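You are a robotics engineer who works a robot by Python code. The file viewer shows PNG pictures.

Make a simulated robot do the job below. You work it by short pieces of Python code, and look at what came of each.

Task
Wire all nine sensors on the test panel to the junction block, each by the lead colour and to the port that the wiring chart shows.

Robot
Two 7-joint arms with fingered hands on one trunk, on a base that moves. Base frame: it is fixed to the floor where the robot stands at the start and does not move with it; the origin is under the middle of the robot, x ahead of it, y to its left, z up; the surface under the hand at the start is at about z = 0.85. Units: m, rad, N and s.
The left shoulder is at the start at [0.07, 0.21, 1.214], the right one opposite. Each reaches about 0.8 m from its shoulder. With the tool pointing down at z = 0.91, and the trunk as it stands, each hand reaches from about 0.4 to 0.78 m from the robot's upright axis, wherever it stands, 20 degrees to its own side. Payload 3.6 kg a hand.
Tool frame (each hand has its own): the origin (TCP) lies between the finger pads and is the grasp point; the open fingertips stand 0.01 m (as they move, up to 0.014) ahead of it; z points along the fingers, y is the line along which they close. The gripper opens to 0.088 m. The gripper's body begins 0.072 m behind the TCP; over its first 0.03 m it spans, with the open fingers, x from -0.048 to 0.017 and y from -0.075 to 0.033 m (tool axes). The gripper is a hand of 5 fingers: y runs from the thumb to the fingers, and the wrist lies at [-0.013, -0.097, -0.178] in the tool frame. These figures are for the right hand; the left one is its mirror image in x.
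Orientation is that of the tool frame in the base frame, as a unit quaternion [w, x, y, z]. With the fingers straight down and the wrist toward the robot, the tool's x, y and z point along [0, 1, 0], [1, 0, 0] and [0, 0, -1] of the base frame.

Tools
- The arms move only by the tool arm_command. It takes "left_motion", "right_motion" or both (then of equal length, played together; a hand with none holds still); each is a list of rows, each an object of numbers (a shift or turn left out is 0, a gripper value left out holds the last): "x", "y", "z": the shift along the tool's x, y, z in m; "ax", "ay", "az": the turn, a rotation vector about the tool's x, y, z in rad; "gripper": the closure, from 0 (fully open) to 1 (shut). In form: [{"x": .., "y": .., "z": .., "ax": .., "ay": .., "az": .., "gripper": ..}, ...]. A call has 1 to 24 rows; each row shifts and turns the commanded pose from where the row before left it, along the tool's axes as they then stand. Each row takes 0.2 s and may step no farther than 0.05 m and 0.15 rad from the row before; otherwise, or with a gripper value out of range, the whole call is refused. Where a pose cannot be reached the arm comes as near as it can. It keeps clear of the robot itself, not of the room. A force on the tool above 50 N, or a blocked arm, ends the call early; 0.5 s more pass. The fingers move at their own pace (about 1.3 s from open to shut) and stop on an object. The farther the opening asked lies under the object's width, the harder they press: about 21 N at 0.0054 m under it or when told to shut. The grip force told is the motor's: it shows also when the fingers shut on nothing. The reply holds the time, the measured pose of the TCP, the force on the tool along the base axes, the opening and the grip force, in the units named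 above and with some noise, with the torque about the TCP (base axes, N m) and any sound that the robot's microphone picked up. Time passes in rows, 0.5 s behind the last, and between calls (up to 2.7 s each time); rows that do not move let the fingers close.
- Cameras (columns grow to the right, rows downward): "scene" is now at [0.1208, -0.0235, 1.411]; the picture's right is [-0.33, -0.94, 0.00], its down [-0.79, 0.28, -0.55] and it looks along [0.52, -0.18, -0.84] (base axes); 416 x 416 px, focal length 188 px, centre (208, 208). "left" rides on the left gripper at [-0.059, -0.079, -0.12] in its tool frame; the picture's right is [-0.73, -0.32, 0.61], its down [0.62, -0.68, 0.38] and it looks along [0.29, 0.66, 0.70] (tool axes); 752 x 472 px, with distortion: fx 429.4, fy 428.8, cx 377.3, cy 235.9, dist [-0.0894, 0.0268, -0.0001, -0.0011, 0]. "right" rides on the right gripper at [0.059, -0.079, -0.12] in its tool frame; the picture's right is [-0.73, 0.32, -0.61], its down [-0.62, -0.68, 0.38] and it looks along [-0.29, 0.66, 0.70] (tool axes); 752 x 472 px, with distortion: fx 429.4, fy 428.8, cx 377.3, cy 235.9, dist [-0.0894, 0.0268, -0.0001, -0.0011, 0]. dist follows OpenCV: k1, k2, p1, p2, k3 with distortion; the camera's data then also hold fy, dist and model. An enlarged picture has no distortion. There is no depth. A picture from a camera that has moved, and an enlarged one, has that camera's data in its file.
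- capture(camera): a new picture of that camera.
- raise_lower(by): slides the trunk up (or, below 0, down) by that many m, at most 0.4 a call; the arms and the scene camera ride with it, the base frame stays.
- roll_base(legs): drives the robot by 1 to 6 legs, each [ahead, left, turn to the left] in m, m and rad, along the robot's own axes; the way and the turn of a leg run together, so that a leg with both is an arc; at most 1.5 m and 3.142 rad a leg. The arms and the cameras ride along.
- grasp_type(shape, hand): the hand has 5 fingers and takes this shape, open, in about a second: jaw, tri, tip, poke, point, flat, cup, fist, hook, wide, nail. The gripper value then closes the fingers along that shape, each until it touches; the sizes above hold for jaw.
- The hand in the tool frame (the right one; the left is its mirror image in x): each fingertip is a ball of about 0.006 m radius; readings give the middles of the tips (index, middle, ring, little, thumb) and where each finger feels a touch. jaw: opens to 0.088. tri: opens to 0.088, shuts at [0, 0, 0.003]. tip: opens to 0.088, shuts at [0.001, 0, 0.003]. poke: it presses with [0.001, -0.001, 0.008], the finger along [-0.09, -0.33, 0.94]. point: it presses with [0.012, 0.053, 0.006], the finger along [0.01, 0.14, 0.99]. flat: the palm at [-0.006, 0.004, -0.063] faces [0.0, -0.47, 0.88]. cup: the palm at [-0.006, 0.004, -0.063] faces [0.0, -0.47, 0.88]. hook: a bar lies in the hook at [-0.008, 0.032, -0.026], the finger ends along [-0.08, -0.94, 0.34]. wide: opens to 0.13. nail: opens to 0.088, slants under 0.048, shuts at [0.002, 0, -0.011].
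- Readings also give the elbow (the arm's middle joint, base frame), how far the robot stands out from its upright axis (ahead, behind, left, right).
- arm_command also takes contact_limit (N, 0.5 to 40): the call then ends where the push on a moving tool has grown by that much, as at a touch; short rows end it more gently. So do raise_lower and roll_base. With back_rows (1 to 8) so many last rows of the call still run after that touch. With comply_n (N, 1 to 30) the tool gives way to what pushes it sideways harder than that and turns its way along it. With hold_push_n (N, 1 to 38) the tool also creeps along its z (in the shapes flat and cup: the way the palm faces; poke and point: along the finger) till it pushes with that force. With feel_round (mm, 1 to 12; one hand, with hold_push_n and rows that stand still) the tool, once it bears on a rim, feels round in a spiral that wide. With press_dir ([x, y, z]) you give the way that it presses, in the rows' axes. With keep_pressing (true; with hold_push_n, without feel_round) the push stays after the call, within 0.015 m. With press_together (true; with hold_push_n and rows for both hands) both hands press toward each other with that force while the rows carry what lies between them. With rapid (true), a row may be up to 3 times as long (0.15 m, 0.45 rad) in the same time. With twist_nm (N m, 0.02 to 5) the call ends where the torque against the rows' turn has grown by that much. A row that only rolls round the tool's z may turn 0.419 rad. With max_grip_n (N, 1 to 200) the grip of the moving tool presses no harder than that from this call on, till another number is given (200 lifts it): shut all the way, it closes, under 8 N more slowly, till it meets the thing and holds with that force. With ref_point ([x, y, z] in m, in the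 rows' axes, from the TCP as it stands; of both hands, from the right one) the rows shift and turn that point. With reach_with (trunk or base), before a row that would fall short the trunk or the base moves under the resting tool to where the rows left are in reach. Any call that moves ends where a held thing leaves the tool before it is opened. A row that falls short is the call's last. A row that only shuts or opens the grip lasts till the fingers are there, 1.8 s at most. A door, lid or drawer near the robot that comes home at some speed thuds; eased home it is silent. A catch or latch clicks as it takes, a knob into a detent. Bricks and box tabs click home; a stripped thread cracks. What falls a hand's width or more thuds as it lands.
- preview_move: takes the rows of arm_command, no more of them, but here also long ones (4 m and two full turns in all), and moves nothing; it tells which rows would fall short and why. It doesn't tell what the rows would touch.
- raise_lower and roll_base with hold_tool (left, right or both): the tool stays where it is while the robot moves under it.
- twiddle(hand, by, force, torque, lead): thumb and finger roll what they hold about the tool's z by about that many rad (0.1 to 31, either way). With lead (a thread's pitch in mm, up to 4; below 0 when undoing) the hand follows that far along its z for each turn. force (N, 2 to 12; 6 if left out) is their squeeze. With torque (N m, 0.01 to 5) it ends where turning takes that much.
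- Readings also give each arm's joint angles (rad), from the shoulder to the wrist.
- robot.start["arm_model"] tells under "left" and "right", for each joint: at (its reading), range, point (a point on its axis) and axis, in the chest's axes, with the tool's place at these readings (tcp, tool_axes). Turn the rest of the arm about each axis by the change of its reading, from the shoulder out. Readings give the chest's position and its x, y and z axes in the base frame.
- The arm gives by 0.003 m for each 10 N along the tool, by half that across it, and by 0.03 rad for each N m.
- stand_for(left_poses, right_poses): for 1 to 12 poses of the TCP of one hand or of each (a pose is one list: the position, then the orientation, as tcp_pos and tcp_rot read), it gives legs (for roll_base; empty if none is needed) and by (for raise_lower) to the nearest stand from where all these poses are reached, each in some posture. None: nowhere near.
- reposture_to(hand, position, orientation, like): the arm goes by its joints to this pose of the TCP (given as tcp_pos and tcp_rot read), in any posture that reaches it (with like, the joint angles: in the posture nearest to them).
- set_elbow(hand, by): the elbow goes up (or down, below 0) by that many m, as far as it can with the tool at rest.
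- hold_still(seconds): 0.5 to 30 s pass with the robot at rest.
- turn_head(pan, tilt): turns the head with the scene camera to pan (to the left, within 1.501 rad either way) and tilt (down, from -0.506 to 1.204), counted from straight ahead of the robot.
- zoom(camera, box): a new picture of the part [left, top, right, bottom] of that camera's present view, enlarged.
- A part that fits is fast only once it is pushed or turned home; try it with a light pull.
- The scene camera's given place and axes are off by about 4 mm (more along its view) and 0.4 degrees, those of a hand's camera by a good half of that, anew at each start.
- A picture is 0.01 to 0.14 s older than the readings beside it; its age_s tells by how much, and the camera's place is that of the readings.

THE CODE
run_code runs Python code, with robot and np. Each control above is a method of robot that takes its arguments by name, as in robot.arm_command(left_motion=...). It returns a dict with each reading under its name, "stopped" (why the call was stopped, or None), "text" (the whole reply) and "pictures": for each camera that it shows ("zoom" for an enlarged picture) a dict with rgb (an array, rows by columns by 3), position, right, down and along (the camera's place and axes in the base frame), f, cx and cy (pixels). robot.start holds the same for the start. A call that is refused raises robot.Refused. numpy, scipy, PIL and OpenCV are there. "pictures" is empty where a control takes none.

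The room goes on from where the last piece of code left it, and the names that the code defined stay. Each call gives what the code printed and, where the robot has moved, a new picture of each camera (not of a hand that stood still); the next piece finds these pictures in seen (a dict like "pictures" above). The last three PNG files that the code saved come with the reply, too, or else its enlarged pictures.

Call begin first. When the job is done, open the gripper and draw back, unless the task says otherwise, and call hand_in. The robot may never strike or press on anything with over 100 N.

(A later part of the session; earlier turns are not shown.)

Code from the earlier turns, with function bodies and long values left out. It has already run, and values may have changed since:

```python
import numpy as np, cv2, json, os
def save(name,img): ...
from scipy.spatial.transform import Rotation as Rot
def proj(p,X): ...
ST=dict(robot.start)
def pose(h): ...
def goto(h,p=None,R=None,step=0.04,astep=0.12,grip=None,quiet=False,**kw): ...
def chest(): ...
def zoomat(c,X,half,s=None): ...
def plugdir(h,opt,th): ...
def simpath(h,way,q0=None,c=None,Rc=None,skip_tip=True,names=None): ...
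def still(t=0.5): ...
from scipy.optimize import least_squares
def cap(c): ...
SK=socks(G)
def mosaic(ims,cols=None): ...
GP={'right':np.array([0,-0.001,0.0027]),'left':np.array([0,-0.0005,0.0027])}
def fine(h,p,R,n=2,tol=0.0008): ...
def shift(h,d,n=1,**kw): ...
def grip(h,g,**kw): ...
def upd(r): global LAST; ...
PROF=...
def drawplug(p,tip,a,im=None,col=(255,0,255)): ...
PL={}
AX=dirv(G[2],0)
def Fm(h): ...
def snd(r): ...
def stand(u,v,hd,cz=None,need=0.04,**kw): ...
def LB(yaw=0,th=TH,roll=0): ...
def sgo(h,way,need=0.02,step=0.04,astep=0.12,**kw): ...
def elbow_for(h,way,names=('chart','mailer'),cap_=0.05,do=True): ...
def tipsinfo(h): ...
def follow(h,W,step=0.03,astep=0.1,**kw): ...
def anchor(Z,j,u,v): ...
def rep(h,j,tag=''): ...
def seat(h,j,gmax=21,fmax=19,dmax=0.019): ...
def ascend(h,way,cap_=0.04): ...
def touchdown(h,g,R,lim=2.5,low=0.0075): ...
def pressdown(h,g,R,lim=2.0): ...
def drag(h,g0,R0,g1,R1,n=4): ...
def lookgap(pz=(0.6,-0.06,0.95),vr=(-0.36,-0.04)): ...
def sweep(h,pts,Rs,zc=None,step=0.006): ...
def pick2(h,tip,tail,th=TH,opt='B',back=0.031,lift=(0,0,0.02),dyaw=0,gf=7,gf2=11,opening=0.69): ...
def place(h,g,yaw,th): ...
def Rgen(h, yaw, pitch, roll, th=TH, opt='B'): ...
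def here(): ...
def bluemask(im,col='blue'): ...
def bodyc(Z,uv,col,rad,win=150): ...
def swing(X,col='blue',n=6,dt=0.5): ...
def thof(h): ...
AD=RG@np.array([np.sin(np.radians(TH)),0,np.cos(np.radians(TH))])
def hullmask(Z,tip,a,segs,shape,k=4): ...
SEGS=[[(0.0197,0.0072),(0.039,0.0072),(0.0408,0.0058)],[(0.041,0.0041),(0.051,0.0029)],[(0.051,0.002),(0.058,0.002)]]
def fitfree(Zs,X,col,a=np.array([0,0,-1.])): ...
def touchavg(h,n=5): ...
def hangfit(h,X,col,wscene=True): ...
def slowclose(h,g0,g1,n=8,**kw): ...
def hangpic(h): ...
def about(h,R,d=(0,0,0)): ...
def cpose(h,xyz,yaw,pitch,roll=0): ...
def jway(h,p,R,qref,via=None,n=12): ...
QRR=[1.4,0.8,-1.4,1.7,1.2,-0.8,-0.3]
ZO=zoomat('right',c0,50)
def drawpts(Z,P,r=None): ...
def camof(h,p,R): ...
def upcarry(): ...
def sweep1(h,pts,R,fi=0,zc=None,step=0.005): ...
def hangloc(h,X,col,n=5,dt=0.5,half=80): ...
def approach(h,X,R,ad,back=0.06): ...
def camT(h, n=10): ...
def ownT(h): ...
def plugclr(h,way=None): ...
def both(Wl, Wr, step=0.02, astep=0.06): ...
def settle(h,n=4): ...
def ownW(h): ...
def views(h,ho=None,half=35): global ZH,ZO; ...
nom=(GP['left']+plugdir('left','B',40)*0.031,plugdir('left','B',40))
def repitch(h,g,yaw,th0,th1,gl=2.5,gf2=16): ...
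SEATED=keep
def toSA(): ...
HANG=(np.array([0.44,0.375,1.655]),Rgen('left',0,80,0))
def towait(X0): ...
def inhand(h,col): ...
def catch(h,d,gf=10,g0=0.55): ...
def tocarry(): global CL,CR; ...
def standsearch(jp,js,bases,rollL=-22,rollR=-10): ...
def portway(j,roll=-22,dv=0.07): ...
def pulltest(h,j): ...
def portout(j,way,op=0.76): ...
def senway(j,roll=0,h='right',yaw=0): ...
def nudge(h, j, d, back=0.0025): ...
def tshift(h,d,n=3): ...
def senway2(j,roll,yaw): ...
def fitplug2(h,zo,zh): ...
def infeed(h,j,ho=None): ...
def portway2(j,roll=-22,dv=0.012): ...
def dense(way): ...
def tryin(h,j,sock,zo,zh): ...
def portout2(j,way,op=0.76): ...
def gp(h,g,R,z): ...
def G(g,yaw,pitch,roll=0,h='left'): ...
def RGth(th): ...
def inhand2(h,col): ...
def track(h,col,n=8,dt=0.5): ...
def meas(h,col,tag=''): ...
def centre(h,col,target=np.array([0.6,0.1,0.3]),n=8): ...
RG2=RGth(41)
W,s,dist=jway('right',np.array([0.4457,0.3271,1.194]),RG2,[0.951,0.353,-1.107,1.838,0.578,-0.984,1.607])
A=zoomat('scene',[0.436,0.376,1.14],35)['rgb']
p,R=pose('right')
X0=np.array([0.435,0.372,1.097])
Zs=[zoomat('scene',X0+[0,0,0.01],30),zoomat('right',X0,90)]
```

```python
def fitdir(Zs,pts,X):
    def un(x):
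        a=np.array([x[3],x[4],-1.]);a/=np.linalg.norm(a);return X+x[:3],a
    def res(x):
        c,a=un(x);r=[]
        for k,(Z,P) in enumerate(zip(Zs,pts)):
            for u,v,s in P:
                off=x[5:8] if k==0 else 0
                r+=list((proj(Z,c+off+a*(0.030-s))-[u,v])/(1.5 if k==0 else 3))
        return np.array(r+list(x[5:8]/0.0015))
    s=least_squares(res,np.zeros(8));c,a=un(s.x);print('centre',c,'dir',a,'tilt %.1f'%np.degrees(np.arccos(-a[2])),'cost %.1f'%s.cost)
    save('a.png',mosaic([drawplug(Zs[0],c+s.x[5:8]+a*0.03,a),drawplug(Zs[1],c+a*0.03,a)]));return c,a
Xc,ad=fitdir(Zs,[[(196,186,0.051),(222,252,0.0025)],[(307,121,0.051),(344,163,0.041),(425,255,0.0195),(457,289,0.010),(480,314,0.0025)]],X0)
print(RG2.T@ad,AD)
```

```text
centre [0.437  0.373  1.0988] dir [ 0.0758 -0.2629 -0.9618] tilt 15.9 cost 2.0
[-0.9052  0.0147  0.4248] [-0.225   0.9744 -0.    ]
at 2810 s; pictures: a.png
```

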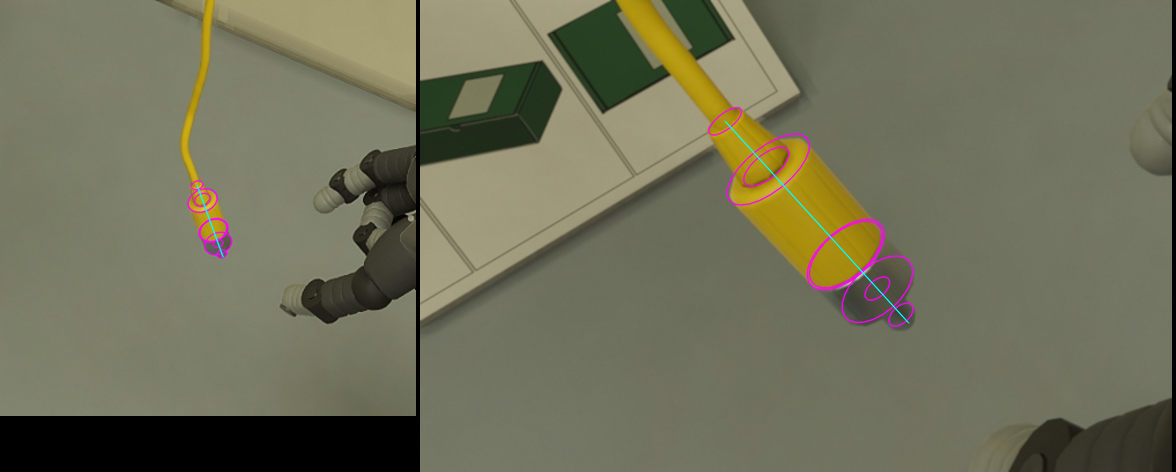

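```python
a1=plugdir('right','B',42);a0=RG2@a1;w=np.cross(a0,ad);R3=Rot.from_rotvec(w/np.linalg.norm(w)*np.arccos(a0@ad)).as_matrix()@RG2;print(R3.T@ad)
pg=Xc-ad*0.001-R3@GP['right'];print(simpath('right',[(pg-AD*0.05,R3),(pg,R3)]))
sgo('right',[(pg-AD*0.05,R3),(pg-AD*0.03,R3)],need=0.012,step=0.012,astep=0.05);goto('right',pg,R3,step=0.008,quiet=True);fine('right',pg,R3,3,0.0008);still(2)
PL['right']=(GP['right']+a1*0.031,a1)
ok=centre('right','yellow',target=np.array([-0.5,0.0,0.5]),n=7);print(ok);e,a,dn=inhand('right','yellow')
```

```text
[-0.7431  0.      0.6691]
{'err': np.float64(0.0), 'mg': 0.34, 'cl': {'chart': 0.042}, 'q': array([ 0.9652,  0.1366, -1.2855,  1.5649,  0.4165, -1.0695,  1.5556]), 'mincl': 0.042}
right at [0.4486 0.3239 1.1008] err 0.0017 0.008 F [0.4657 0.6026 0.2   ] elbow [ 0.321  -0.0919  1.2181]
right at [0.4463 0.3431 1.1016] err 0.0014 0.006 F [0.6792 0.8358 0.2   ] elbow [ 0.3196 -0.0735  1.2168]
   q [ 0.953  0.227 -1.272  1.653  0.428 -1.073  1.545] clr {}
it 2818.4 [ 2.1 -2.2  1.5] L [0.4404 0.3735 1.6544] R [0.4402 0.3729 1.1025] 8.6
  again 2819.0 [ 1.9 -2.3  1.5] L [0.4405 0.3735 1.6544] R [0.4403 0.3729 1.1025] 8.9
it 2820.8 [ 0.2 -0.7  0.8] L [0.4405 0.3735 1.6544] R [0.4392 0.3708 1.1015] 9.7
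  again 2821.4 [ 0.4 -0.5  0.8] L [0.4404 0.3735 1.6544] R [0.4392 0.3709 1.1015] 8.6
True
plug centre [-0.0004 -0.0017  0.004 ] score 346
offset mm: along 0.1  y -0.7  outward 0.7
at 2821 s; pictures: scene, right, a.png
```

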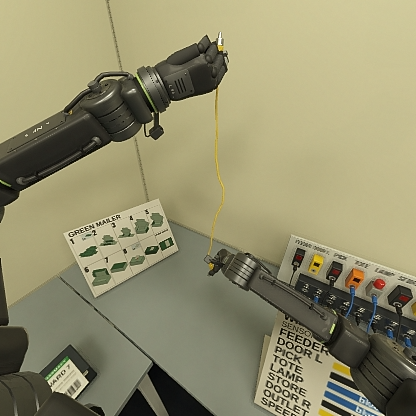

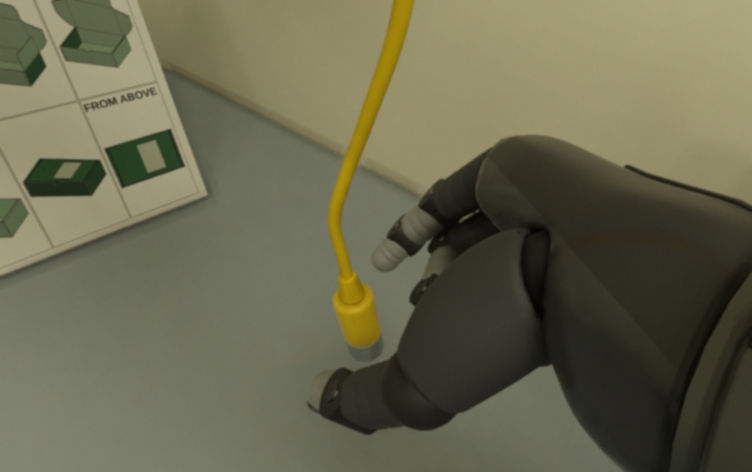

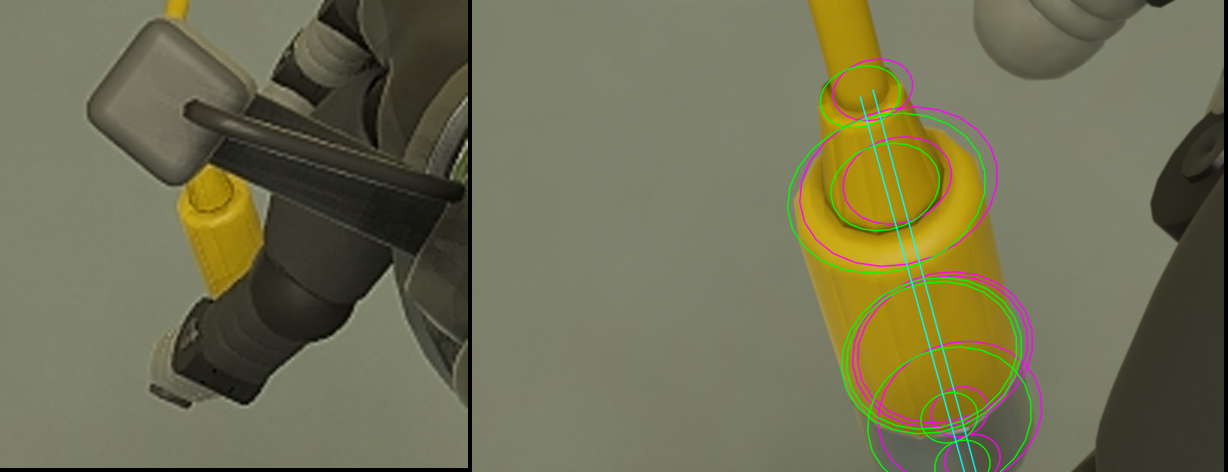

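```python
v=meas('right','yellow');assert 0<v[2]<1.1 and abs(v[1])<1.2
slowclose('right',0.55,0.73,5)
upd(robot.arm_command(right_motion=[{'gripper':1.0},{},{},{}],max_grip_n=10));still();tipsinfo('right');Z0=ownT('right');print(LAST.get('right_touch'),ST['right_fingertips'][0],ST['right_fingertips'][4])
still(5);tipsinfo('right');print(LAST.get('right_touch'),ST['right_fingertips'][0],ST['right_fingertips'][4])
save('a.png',mosaic([drawplug(Z0,*PL['right']),drawplug(ownT('right'),*PL['right'])]))
```

```text
2821.4 [ 0.5 -0.4  0.9] L [0.4404 0.3735 1.6544] R [0.4392 0.3709 1.1015] 8.6
w 0.0094 gf 10.2 idx [0.4473 0.3755 1.0989] th [0.4273 0.3696 1.0999] touch [array([0.4431, 0.3737, 1.0998]), array([0.4309, 0.3706, 1.099 ])] F [-0.1 -0.1 -0.2]
[[0.0006, 0.0044, 0.0025], None, None, None, [0.0001, -0.0082, 0.0028]] [0.0008, 0.0089, 0.0038] [0.0005, -0.0119, 0.0019]
w 0.0094 gf 10.1 idx [0.4473 0.3755 1.0989] th [0.4263 0.3702 1.1003] touch [array([0.4436, 0.3741, 1.0993]), array([0.431 , 0.3706, 1.0996])] F [ 0.1 -0.1  0.1]
[[0.0006, 0.005, 0.0031], None, None, None, [0.0004, -0.008, 0.0023]] [0.0008, 0.0089, 0.0038] [0.0014, -0.0127, 0.002]
at 2830 s; pictures: scene, right, a.png
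```

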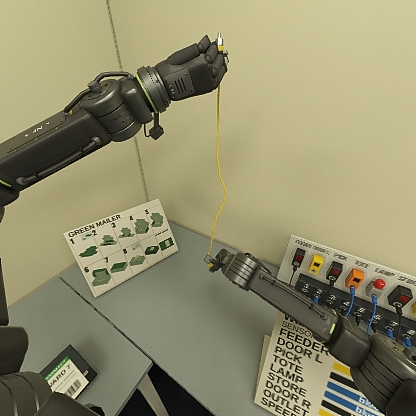

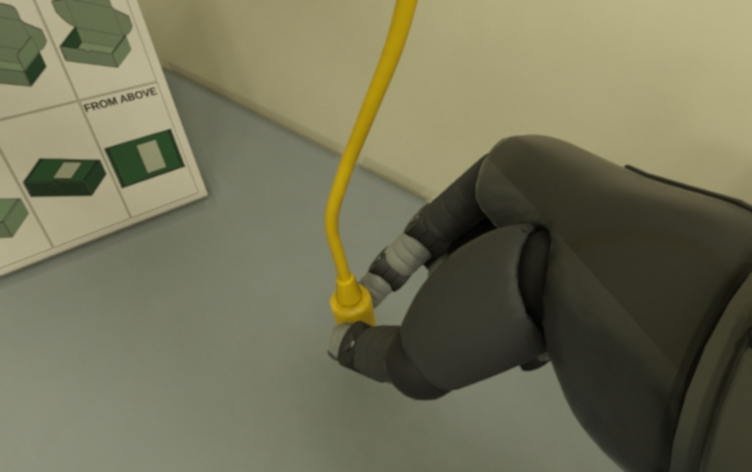

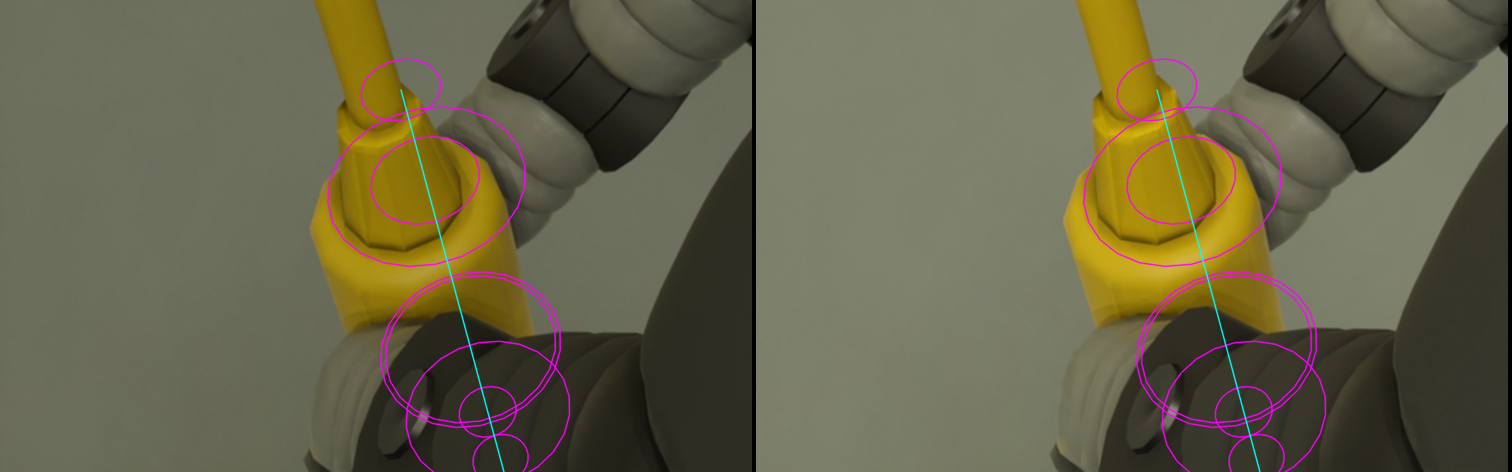

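```python
def rcheck():
    T=LAST.get('right_touch');print('  R w',ST['right_width'],T and (T[0],T[4]));assert T and T[0] is not None and T[4] is not None
sgo('left',[(np.array([0.44,0.43,1.52]),Rgen('left',3,66,0))],step=0.015,astep=0.05);rcheck();Z0=ownT('right')
p,R=pose('right');sgo('right',[(p-AD*0.05+[0,0,0.10],R)],step=0.012);rcheck()
CR=cpose('right',(0.55,-0.13,0.0),25,28);CL=cpose('left',(0.52,0.15,0.01),12,42)
W,s,dist=jway('right',*CR,QRR);assert s['err']<0.003 and dist.max()<0.45
follow('right',W[:6],step=0.012,astep=0.05);rcheck();Z1=ownT('right')
follow('right',W[6:],step=0.012,astep=0.05);rcheck()
W2,s,dist=jway('left',*CL,[1.4,1.05,-1.2,2.25,0.5,-0.8,-0.2]);assert s['err']<0.003 and s['q'][5]<0
follow('left',W2,step=0.015,astep=0.06);rcheck();tipsinfo('left');tipsinfo('right')
save('b.png',mosaic([drawplug(Z,*PL['right']) for Z in(Z0,Z1)]))
save('a.png',mosaic([drawplug(ownT('left'),*nom),drawplug(ownT('right'),*PL['right'])]))
```

```text
left at [0.4403 0.4313 1.5209] err 0.0016 0.004 F [ 1.0972  0.4962 -0.2   ] elbow [0.0008 0.6388 1.4108]
   q [ 1.862  1.377 -1.55   2.1    0.056  0.068 -0.009] clr {}
  R w 0.0094 ([0.0012, 0.0055, 0.0032], [0.001, -0.0073, 0.0021])
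right at [0.4499 0.3236 1.2013] err 0.0014 0.000 F [ 0.0577  0.7188 -0.2   ] elbow [ 0.3464 -0.0801  1.2598]
   q [ 1.105  0.276 -1.166  1.798  0.614 -1.262  1.515] clr {}
  R w 0.0081 ([0.0006, 0.0059, 0.004], [0.0006, -0.0069, 0.0018])
right q1 [ 1.1967  1.0015 -0.837   1.906   1.9113 -0.8132 -1.7085] sim {'err': np.float64(0.0), 'mg': 0.18, 'cl': {}, 'q': array([ 1.1968,  1.0016, -0.8372,  1.9062,  1.9111, -0.8129, -1.7082]), 'mincl': 0.118} score 0.114 hands 0.34..0.37 zmin 1.20
right at [0.4839 0.1943 1.243 ] err 0.0024
   q [ 1.307  0.712 -1.211  1.873  1.332 -0.899 -0.033] clr {}
  R w 0.0084 ([0.002, 0.0049, 0.0034], [0.002, -0.0065, 0.0017])
right at [0.5186 0.0961 1.3832] err 0.0012
   q [ 1.201  1.012 -0.84   1.927  1.904 -0.806 -1.693] clr {}
  R w 0.0088 ([0.0028, 0.0051, 0.0028], [0.0031, -0.008, 0.0028])
left q1 [ 1.4204  1.126  -1.2134  2.414   0.4332 -0.898  -0.2608] sim {'err': np.float64(0.0001), 'mg': 0.1, 'cl': {}, 'q': array([ 1.8627,  1.1478, -1.6984,  2.414 ,  0.3411, -0.8244, -0.0244]), 'mincl': 0.311} score 0.202 hands 0.28..0.36 zmin 1.39
left at [0.4342 0.364  1.395 ] err 0.0025
   q [ 1.859  1.148 -1.677  2.428  0.367 -0.843 -0.038] clr {}
  R w 0.0088 ([0.0033, 0.0052, 0.0021], [0.0024, -0.0076, 0.0036])
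w 0.0061 gf 8.6 idx [0.4421 0.3559 1.394 ] th [0.4316 0.3741 1.3954] touch [array([0.4404, 0.3593, 1.3938]), array([0.434 , 0.3708, 1.3949])] F [-0.   0.  -0.2]
w 0.0088 gf 9.9 idx [0.5145 0.1035 1.3799] th [0.5254 0.0857 1.3795] touch [array([0.516 , 0.0995, 1.3801]), array([0.525 , 0.0903, 1.3805])] F [ 0.1 -0.1  0.1]
at 2854 s; pictures: scene, right, left, b.png, a.png
```

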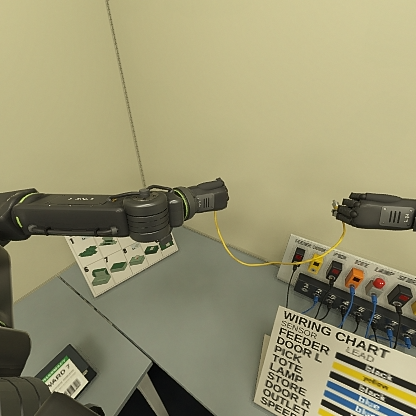

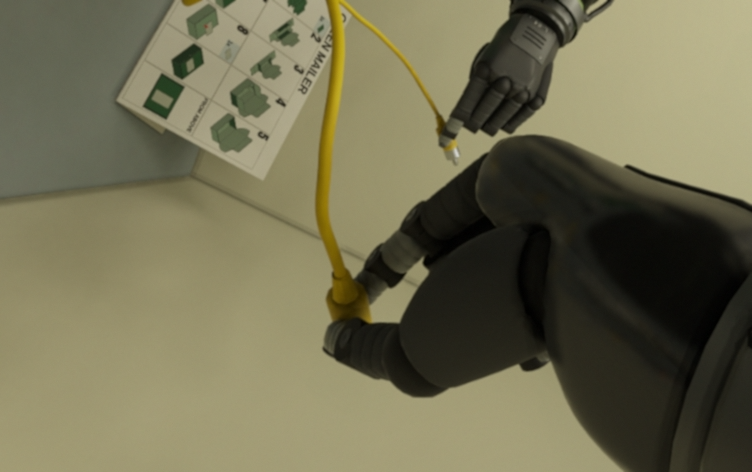

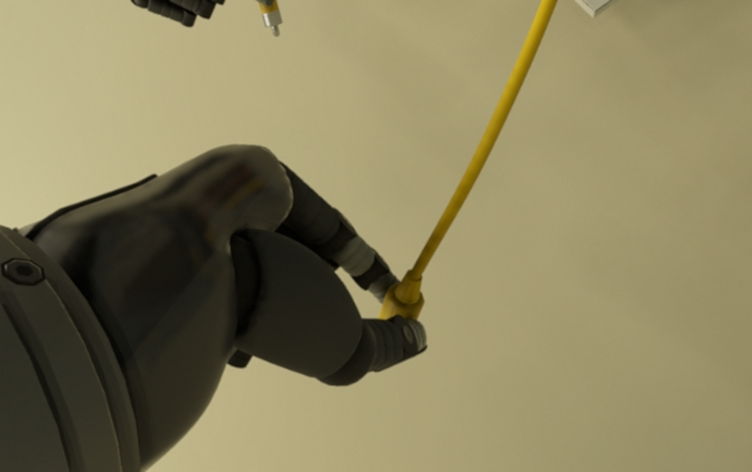

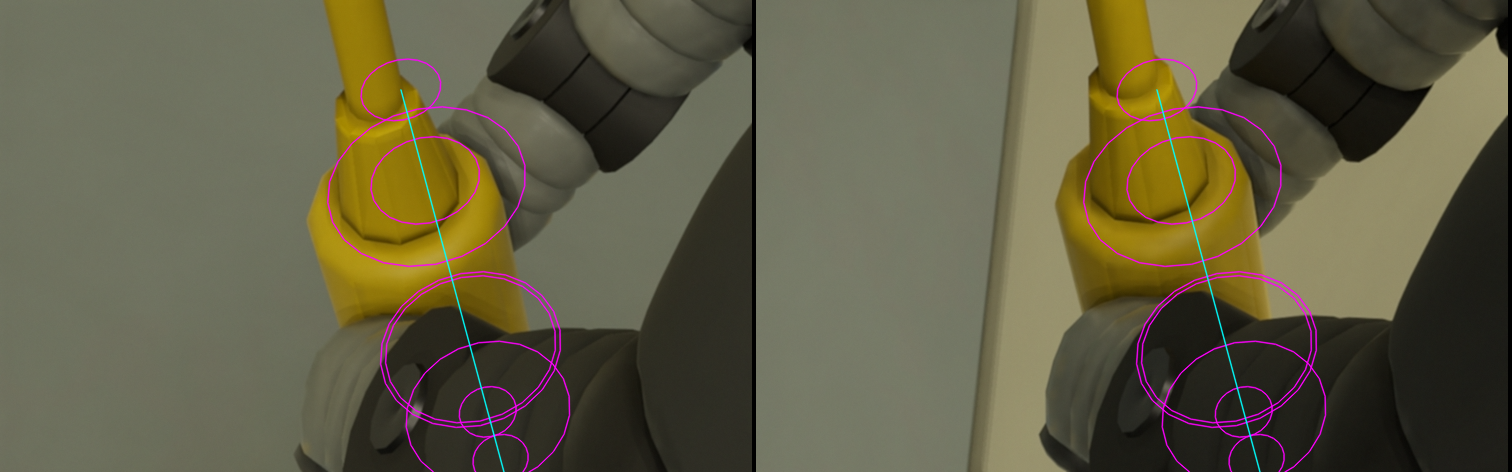

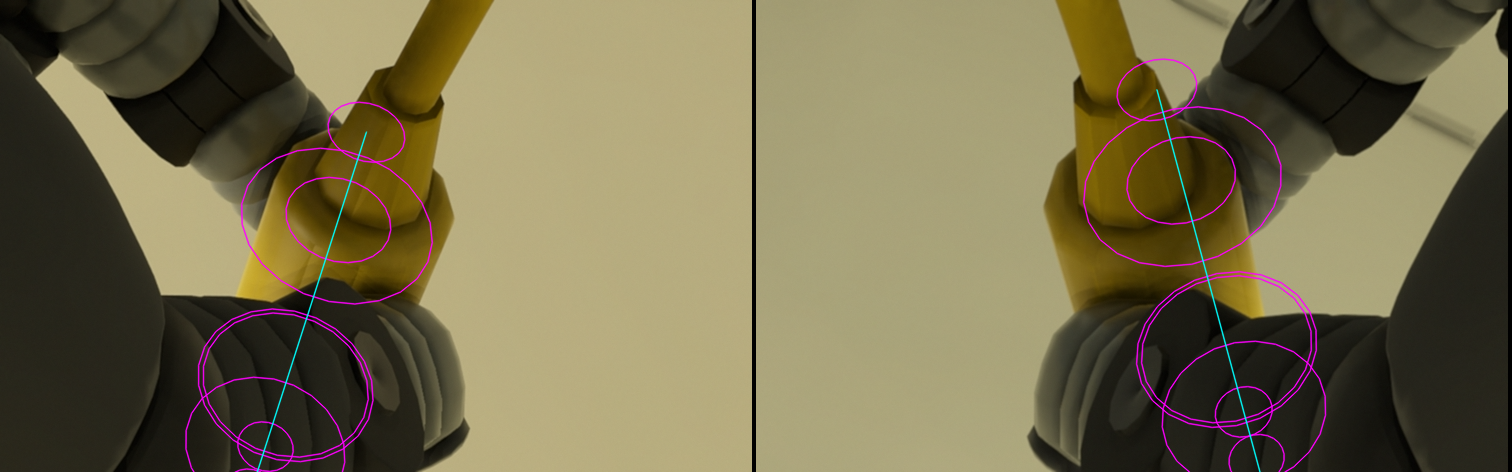

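```python
PL['left']=nom
stand(0.13,0.125,-12,None);upd(robot.turn_head(pan=0.12,tilt=0.7));rcheck()
Wl=[G((0.665,0.21,1.385),-10,40)];Wr=[G((0.655,-0.03,1.385),8,32,h='right')]
print(simpath('left',Wl),simpath('right',Wr))
both(Wl,Wr,step=0.012);rcheck()
upd(robot.raise_lower(by=float(1.335-chest()[0][2])))
Wl=[G((0.65,0.23,1.25),-12,28)];Wr=[G((0.645,0.01,1.25),5,25,h='right')]
print(simpath('left',Wl),simpath('right',Wr))
both(Wl,Wr,step=0.012);rcheck()
S=cap('scene');save('a.png',zoomat('scene',[0.6,0.08,1.03],70,S)['rgb'])
j=1
for roll in(-16,-10):
    sw=senway(j,roll);print(roll,simpath('right',sw[::-1]),plugclr('right',dense(sw)))
for pos,R in(((0.625,0.24,1.12),LB(-5,40,0)),((0.625,0.24,1.14),LB(-5,40,-2)),((0.63,0.24,1.10),LB(0,40,0))):
    w=[(np.array(pos),R)];S=camof('left',np.array(pos),R);print(pos,simpath('left',w),proj(S,SK[j]),proj(S,SK[0]-AX*0.04),S['position'],plugclr('left',w))
```

```text
base [  0.1359   0.1237 -12.554 ] chest [0.1365 0.1257 1.3833]
stand [  0.1359   0.1237 -12.554 ] 1.3833 clear (0.07, 'wall')
  R w 0.0095 ([0.0022, 0.0063, 0.0026], [0.0019, -0.0081, 0.0017])
{'err': np.float64(0.0001), 'mg': 0.08, 'cl': {}, 'q': array([ 1.9379,  1.4321, -1.77  ,  2.4175,  0.6699, -0.4276, -0.3951]), 'mincl': 0.13} {'err': np.float64(0.0001), 'mg': 0.45, 'cl': {}, 'q': array([ 1.2984,  0.8525, -1.0041,  2.0679,  1.3568, -0.6632, -1.1646]), 'mincl': 0.143}
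left [0.6619 0.2121 1.3859]    q [ 1.927  1.44  -1.752  2.424  0.693 -0.433 -0.415] clr {}
right [ 0.6531 -0.0293  1.3873]    q [ 1.297  0.852 -0.991  2.07   1.367 -0.675 -1.171] clr {}
  R w 0.0089 ([0.0009, 0.0064, 0.003], [0.001, -0.0083, 0.002])
{'err': np.float64(0.0002), 'mg': 0.08, 'cl': {}, 'q': array([ 1.842 ,  1.5114, -1.872 ,  2.4107,  0.8996, -0.3474, -0.6367]), 'mincl': 0.143} {'err': np.float64(0.0001), 'mg': 0.38, 'cl': {}, 'q': array([ 1.1555,  0.7581, -1.0818,  2.1348,  1.0038, -0.7176, -0.8833]), 'mincl': 0.123}
left [0.6485 0.2298 1.2514]    q [ 1.801  1.518 -1.833  2.423  0.864 -0.356 -0.609] clr {}
right [0.6415 0.0115 1.2499]    q [ 1.14   0.761 -1.068  2.155  0.984 -0.733 -0.871] clr {}
  R w 0.0089 ([-0.0002, 0.0062, 0.0033], [-0.0001, -0.0083, 0.0015])
-16 {'err': np.float64(0.0), 'mg': 0.2, 'cl': {'chart': 0.018, 'panel': 0.053, 'sens': 0.011}, 'q': array([ 1.0426,  0.385 , -1.3856,  1.7271,  0.7724, -0.9628, -0.7356]), 'mincl': 0.011} {2: (0.027, 3), 0: (0.012, 2)}
-10 {'err': np.float64(0.0), 'mg': 0.3, 'cl': {'chart': 0.012, 'panel': 0.053, 'sens': 0.011}, 'q': array([ 1.0031,  0.4236, -1.3483,  1.7341,  0.8146, -0.868 , -0.7581]), 'mincl': 0.011} {2: (0.023, 3), 0: (0.015, 2)}
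(0.625, 0.24, 1.12) {'err': np.float64(0.0001), 'mg': 0.09, 'cl': {}, 'q': array([ 1.678 ,  1.3968, -1.9595,  2.3149,  1.0415, -0.4734, -0.5147]), 'mincl': 0.11} [411.6823 173.5227] [460.8207 169.4924] [0.51   0.3294 1.174 ] {}
(0.625, 0.24, 1.14) {'err': np.float64(0.0001), 'mg': 0.09, 'cl': {}, 'q': array([ 1.7182,  1.4248, -1.9376,  2.325 ,  1.1594, -0.4781, -0.5846]), 'mincl': 0.119} [442.1835 174.8375] [494.6421 171.4456] [0.5102 0.3312 1.1912] {}
(0.63, 0.24, 1.1) {'err': np.float64(0.0002), 'mg': 0.09, 'cl': {}, 'q': array([ 1.5958,  1.3589, -1.9503,  2.3104,  0.7517, -0.4933, -0.2192]), 'mincl': 0.098} [391.2378 149.3196] [438.5946 149.3661] [0.5077 0.319  1.154 ] {}
at 2865 s; pictures: scene, right, left, a.png
```

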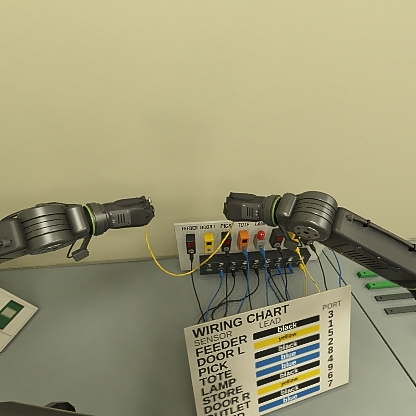

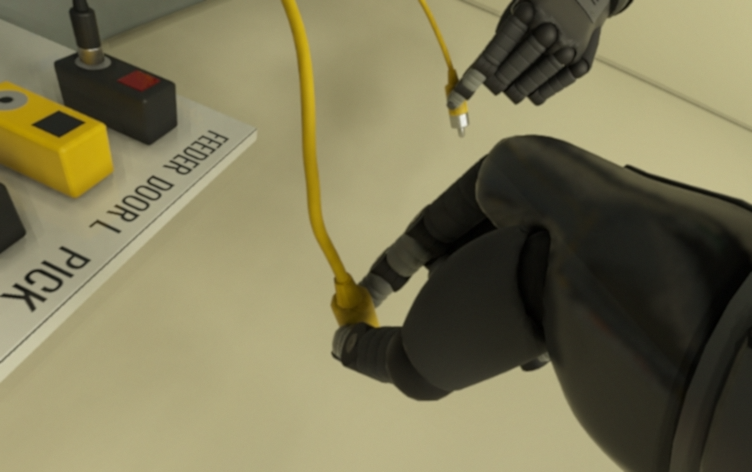

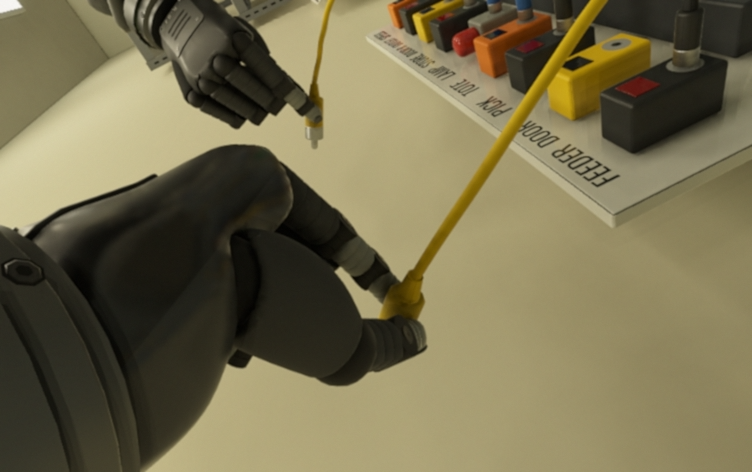

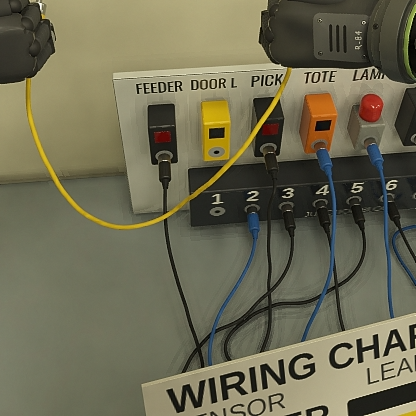

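```python
Wl=[G((0.625,0.235,1.21),-8,20),(np.array([0.625,0.24,1.125]),LB(-5,40,0))];Wr=[G((0.625,0.04,1.22),3,18,-6,h='right'),G((0.622,0.062,1.16),0,6,-14,h='right')]
both(Wl,Wr,step=0.01);rcheck()
sw=senway(j,-16);rw=sw[::-1]
for i in range(len(rw)-1):
    d,ok=elbow_for('right',rw[i:],cap_=0.035);assert ok and d>0.015
    sgo('right',[rw[i]],need=0.012,step=0.012,astep=0.05);still();f=Fm('right');assert abs(f).max()<3;rcheck()
tipsinfo('right');tipsinfo('left')
S=cap('scene');save('b.png',zoomat('scene',[0.6,0.08,1.0],70,S)['rgb'])
views('right');print(proj(ZO,SK[j]))
```

```text
left [0.625  0.2394 1.1238]    q [ 1.646  1.414 -1.929  2.328  1.035 -0.473 -0.52 ] clr {}
right [0.6199 0.0619 1.162 ]    q [ 1.175  0.466 -1.239  2.079  0.815 -1.206 -0.588] clr {}
  R w 0.0095 ([0.0006, 0.0063, 0.0023], [0.0011, -0.008, 0.0025])
elbow: now d 0.018 mg 0.20 ok True; best dz 0.051 d 0.039 mg 0.35 ok True
   want [ 1.3766  0.5072 -1.4509  2.079   0.8584 -1.0638 -0.4469] got [ 1.367  0.504 -1.447  2.077  0.85  -1.065 -0.45 ]
right at [0.622  0.0628 1.1353] err 0.0012 0.004 F [ 0.272  -0.0775  0.    ] elbow [ 0.4109 -0.2626  1.2797]
   q [ 1.37   0.464 -1.466  1.997  0.962 -1.086 -0.503] clr {'sens': (0.069, 16)}
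  R w 0.0095 ([0.0013, 0.0059, 0.0029], [0.0009, -0.0078, 0.0019])
elbow: now d 0.037 mg 0.37 ok True; best dz 0.000 d 0.037 mg 0.37 ok True
right at [0.6285 0.0628 1.0753] err 0.0020 0.004 F [ 0.2811  0.7287 -0.3   ] elbow [ 0.4034 -0.2595  1.247 ]
   q [ 1.258  0.457 -1.527  1.929  0.826 -0.993 -0.515] clr {'chart': (0.049, 31), 'sens': (0.041, 16)}
  R w 0.0095 ([0.0007, 0.0062, 0.0034], [0.0008, -0.0084, 0.0016])
elbow: now d 0.036 mg 0.47 ok True; best dz 0.000 d 0.036 mg 0.47 ok True
right at [0.6322 0.063  1.0258] err 0.0005 0.006 F [ 0.3305 -0.3883  0.6   ] elbow [ 0.3947 -0.2531  1.2207]
   q [ 1.166  0.44  -1.569  1.852  0.724 -0.913 -0.524] clr {'chart': (0.035, 12), 'sens': (0.035, 24)}
  R w 0.0095 ([-0.0002, 0.0065, 0.0031], [-0.0003, -0.0079, 0.0012])
w 0.0095 gf 9.6 idx [0.6328 0.0718 1.0204] th [0.6332 0.0514 1.0272] touch [array([0.6342, 0.0688, 1.0219]), array([0.6331, 0.0554, 1.0273])] F [ 0.1  0.3 -0. ]
w 0.0061 gf 9.0 idx [0.6264 0.2285 1.1208] th [0.6275 0.2494 1.1232] touch [array([0.6262, 0.2322, 1.1206]), array([0.6274, 0.245 , 1.1212])] F [-0.1 -0.   0.1]
pred ZO tip [372.5597 242.2176] collar [383.499  185.8683] ZH exit [1156.349    88.9803] base [1180.6441  179.058 ]
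[348.9023 356.1889]
at 2878 s; pictures: scene, right, left, b.png, a.png
```

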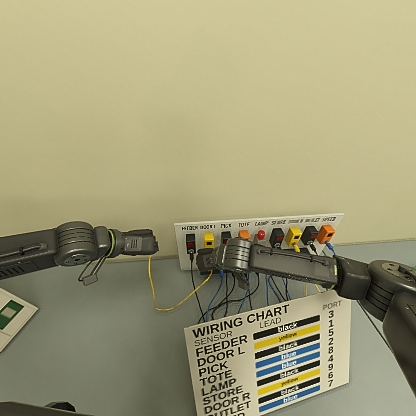

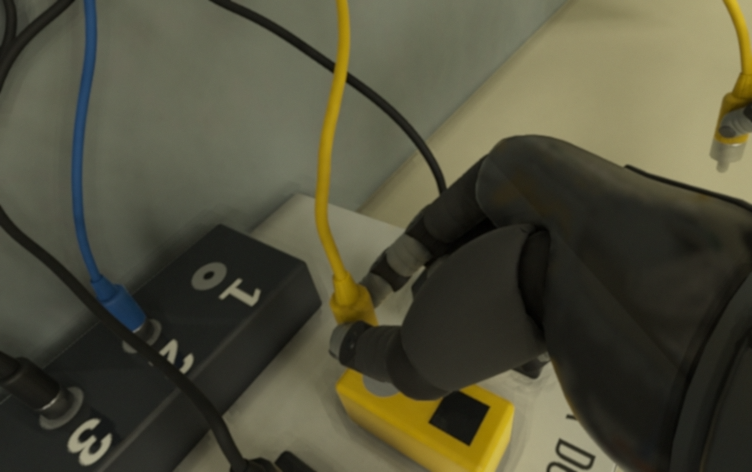

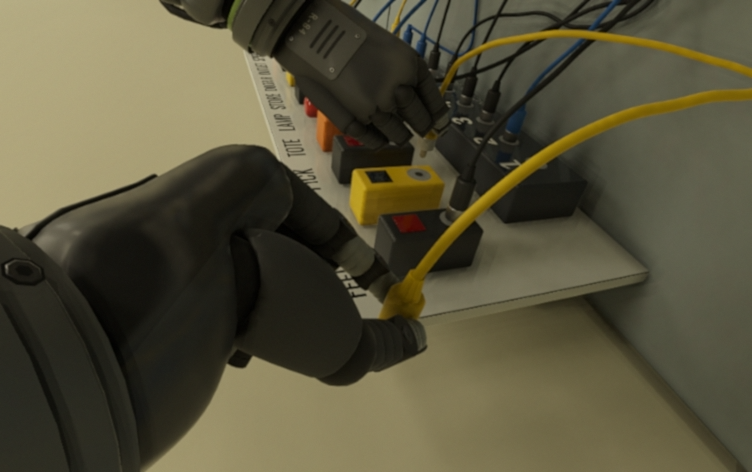

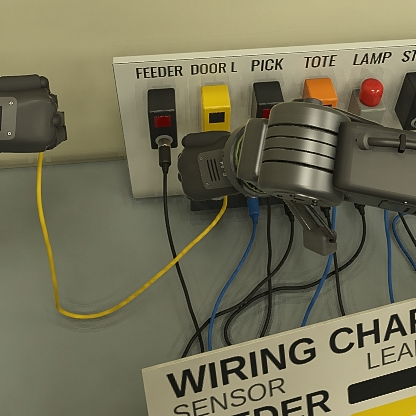

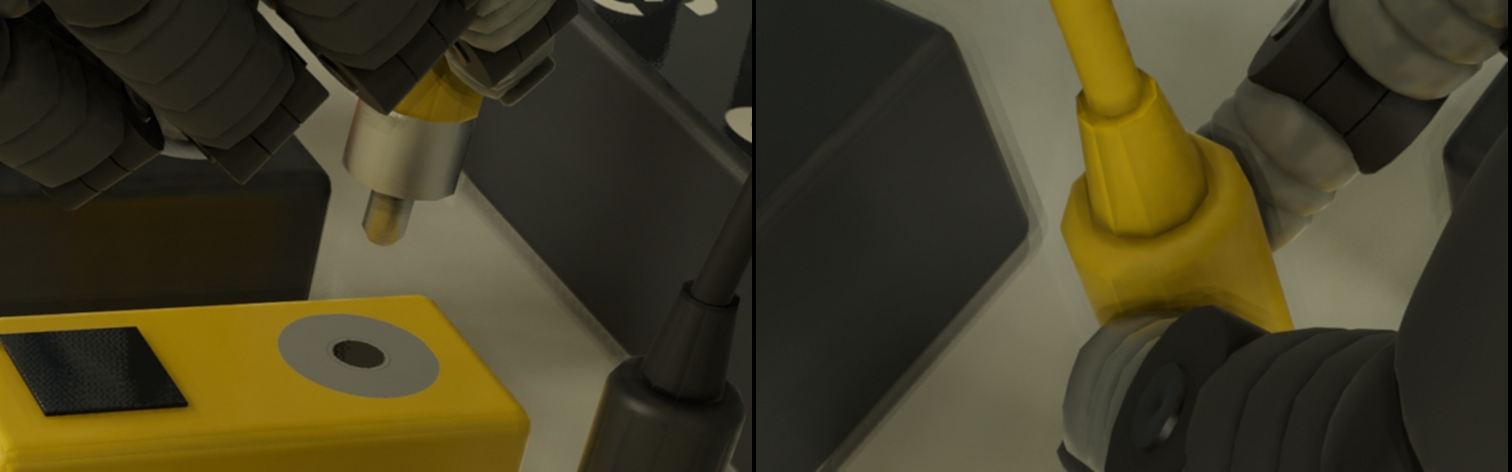

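```python
tryin('right',j,(359,354),[(382,226,0.0025),(401,171,0.010),(417,108,0.0195)],[(1117,96,0.051),(1146,187,0.041)])
```

```text
anchor px [10.0977 -2.1889] mm [ 1.2549 -0.272 ]
tip [0.6645 0.0592 1.0226] yaw -1.7 pitch 2.7 grip 0.0327 arm offset mm [-0.8  0.1 -1.6] cost 5.3
theta_eff 38.1, side -2.2
{'chart': 0.045, 'panel': 0.05, 'sens': 0.009} {0: (0.011, 2)}
lined tip-sock [-4.5  0.1 -0.9] yaw -0.2 pit -0.4 F [-0.1  0.  -0.2] w 0.0095 gf 9.3
STOPPED: stopped in row 11 (right hand): the force on the tool changed by as much as was asked; the commanded pose now lies on the row's line, as far along as the tool got
fed tip-sock [ 2.9  0.9 -0.1] yaw -0.2 pit -0.4 F [-1.2  0.3 -0.6] w 0.0095 gf 9.6
at 2885 s; pictures: scene, right, b.png, a.png
```

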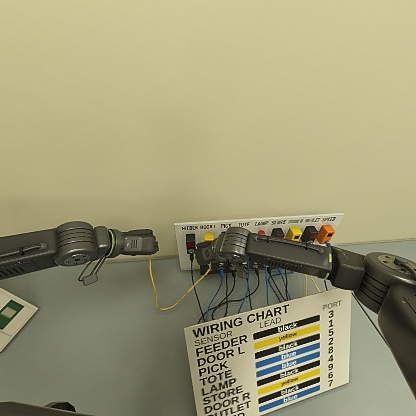

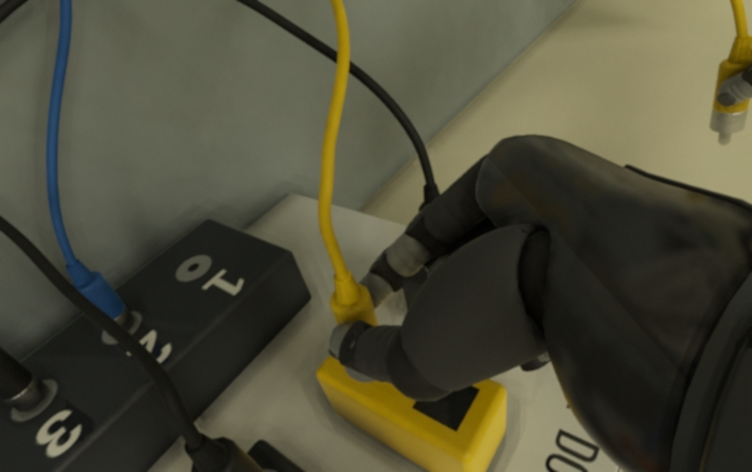

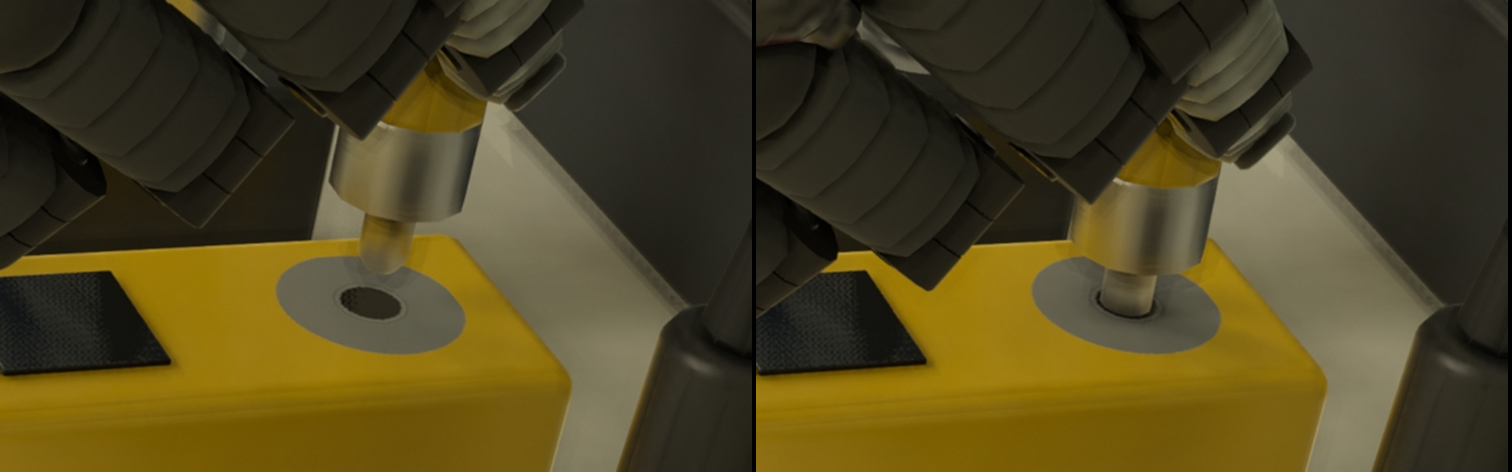

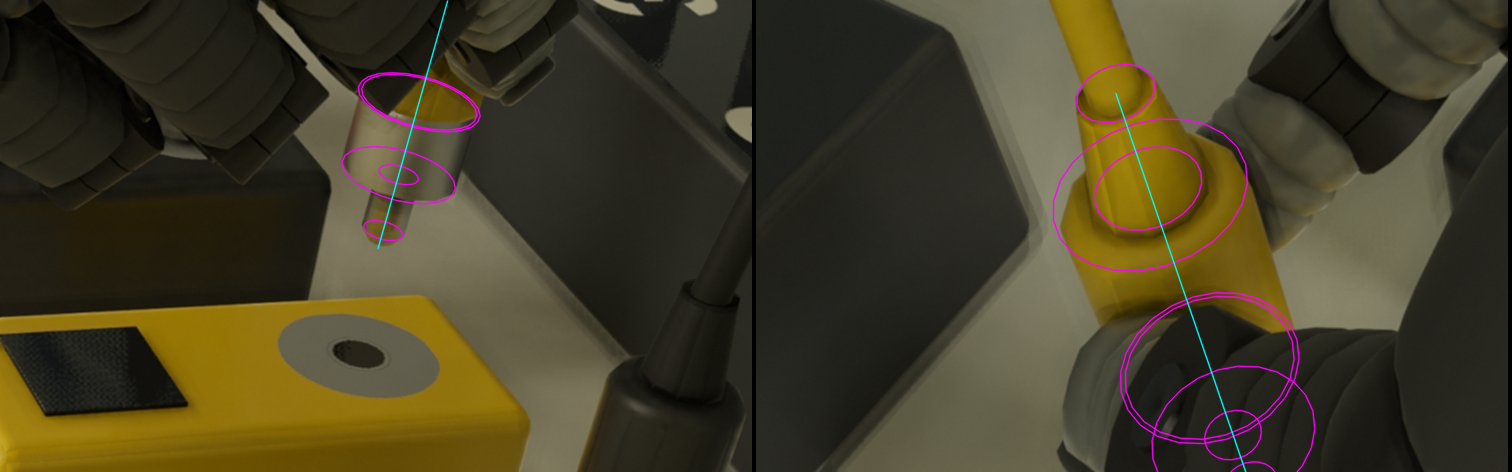

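```python
for k in range(2):
    shift('right',AX*0.0015,n=2,max_grip_n=13);still();rep('right',j,'pre');rcheck()
ok=seat('right',j,gmax=19);print(ok,LAST.get('right_touch'))
save('a.png',zoomat('left',SK[j]-AX*0.008,35)['rgb'])
```

```text
pre tip-sock [2.2 0.4 0.1] yaw -0.2 pit -0.4 F [-2.7  0.4 -0.5] w 0.0086 gf 13.2
  R w 0.0086 ([0.0019, 0.0059, 0.0026], [0.0011, -0.0069, 0.0022])
pre tip-sock [2.7 1.4 0.2] yaw -0.2 pit -0.4 F [-4.4 -0.2  0.5] w 0.0086 gf 13.0
  R w 0.0086 ([0.0008, 0.0056, 0.0035], [0.0015, -0.0065, 0.002])
[] tip-sock [4.4 1.3 0.6] yaw -0.2 pit -0.4 F [-5.6 -1.   0.5] w 0.0071 gf 18.7
[] tip-sock [4.8 0.5 1.7] yaw -0.2 pit -0.4 F [-7.7 -0.6  1. ] w 0.0071 gf 19.0
[] tip-sock [ 5.5  1.6 -0.9] yaw -0.2 pit -0.5 F [-8.9 -0.4  0.9] w 0.0071 gf 19.1
[] tip-sock [5.8 1.4 0.2] yaw -0.2 pit -0.6 F [-9.5  1.3  0.2] w 0.0079 gf 19.0
[] tip-sock [6.6 2.3 1.4] yaw -0.1 pit -0.6 F [-11.6   1.5   0.7] w 0.0076 gf 19.4
['heard: snap'] tip-sock [10.9  0.7 -0.4] yaw -0.2 pit -0.6 F [-8.5  0.8 -0.4] w 0.0076 gf 18.7
True [[0.0015, 0.0061, 0.0027], None, None, None, [0.0011, -0.0077, 0.0023]]
at 2895 s; pictures: scene, right, a.png
```

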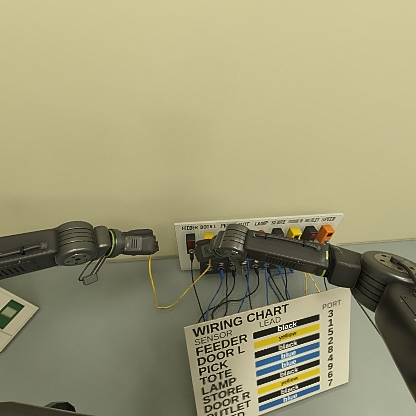

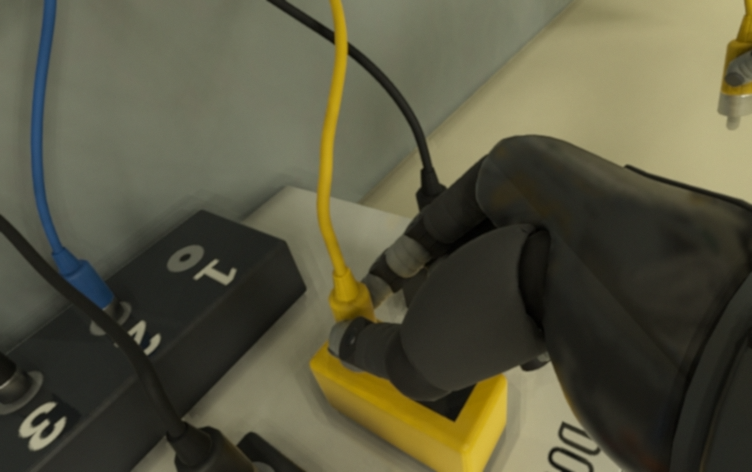

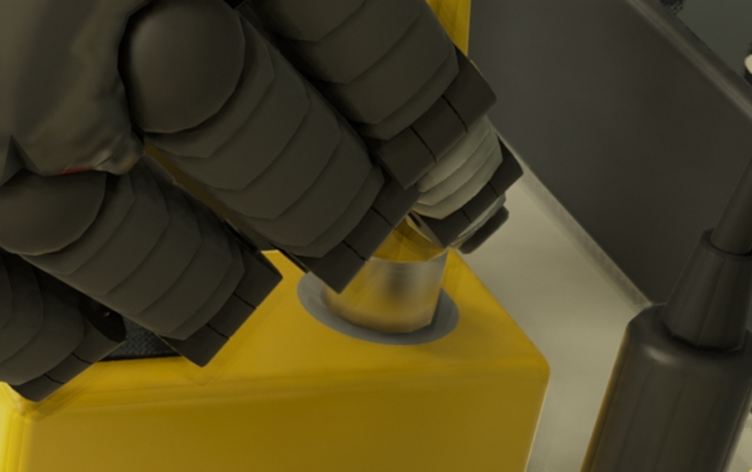

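```python
pulltest('right',j);SEATED[j]='yellow'
print(snd(grip('right',0.76)));shift('right',[-0.008,0.005,0.024],n=4);shift('right',[-0.012,0.0,0.03],n=3);still();tipsinfo('right')
save('b.png',zoomat('left',SK[j]-AX*0.015,50)['rgb'])
w=[G((0.62,0.06,1.15),0,5,-10,h='right'),G((0.62,-0.05,1.165),0,6,0,h='right')];print(simpath('right',w));sgo('right',w,step=0.025)
j=9;s=SK[j];R=LB(0,40,-22)
for dv in(0.028,0.033):
    way=[(s-[0.021,0,-0.002],R),(s-[0.043,0,-0.002],R),(np.array([0.616,s[1]+0.012,0.925]),R),(np.array([0.606,s[1]+dv-0.004,0.96]),R),(np.array([0.602,s[1]+dv,1.02]),LB(0,40,-15)),(np.array([0.606,s[1]+dv+0.003,1.09]),LB(0,40,-8))]
    print(dv,plugclr('left',dense(way)),simpath('left',way[::-1]))
print(proj(cap('right'),s))
S=cap('scene');save('a.png',zoomat('scene',[0.6,0.1,0.97],65,S)['rgb'])
```

```text
pull tip-sock [8.9 0.5 0.1] yaw -0.3 pit -0.5 F [ 2.1 -1.2 -0.3] w 0.0073 gf 18.8
HOLDS
[]
w 0.0207 gf 0.2 idx [0.6356 0.0866 1.0762] th [0.6362 0.055  1.0862] touch [None, None] F [0.1 0.2 0.3]
{'err': np.float64(0.0001), 'mg': 0.4, 'cl': {}, 'q': array([ 1.2902,  0.942 , -1.3624,  2.1014,  1.2641, -0.6608, -0.8576]), 'mincl': 0.068}
right at [0.617  0.0607 1.1512] err 0.0014 0.007 F [-0.563  -0.4278  0.2   ] elbow [ 0.391  -0.2783  1.272 ]
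right at [ 0.6159 -0.0489  1.1671] err 0.0021 0.011 F [ 0.2629 -0.8837  0.3   ] elbow [ 0.2982 -0.3618  1.2845]
   q [ 1.279  0.951 -1.356  2.121  1.244 -0.654 -0.836] clr {}
0.028 {0: (0.02, 8), 10: (0.019, 0), 1: (0.019, 0)} {'err': np.float64(0.0002), 'mg': 0.16, 'cl': {'bench': 0.055, 'chart': 0.049, 'panel': 0.057, 'sens': 0.039, 'block': 0.014}, 'q': array([ 0.5674,  0.6429, -1.2842,  1.5821, -0.6648, -0.1722,  0.8084]), 'mincl': 0.014}
0.033 {0: (0.017, 8), 10: (0.019, 0), 1: (0.021, 10)} {'err': np.float64(0.0002), 'mg': 0.16, 'cl': {'bench': 0.055, 'chart': 0.051, 'panel': 0.057, 'sens': 0.039, 'block': 0.014}, 'q': array([ 0.5668,  0.6427, -1.2833,  1.5821, -0.663 , -0.1719,  0.806 ]), 'mincl': 0.014}
[112.2577 166.4309]
at 2906 s; pictures: scene, right, b.png, a.png
```

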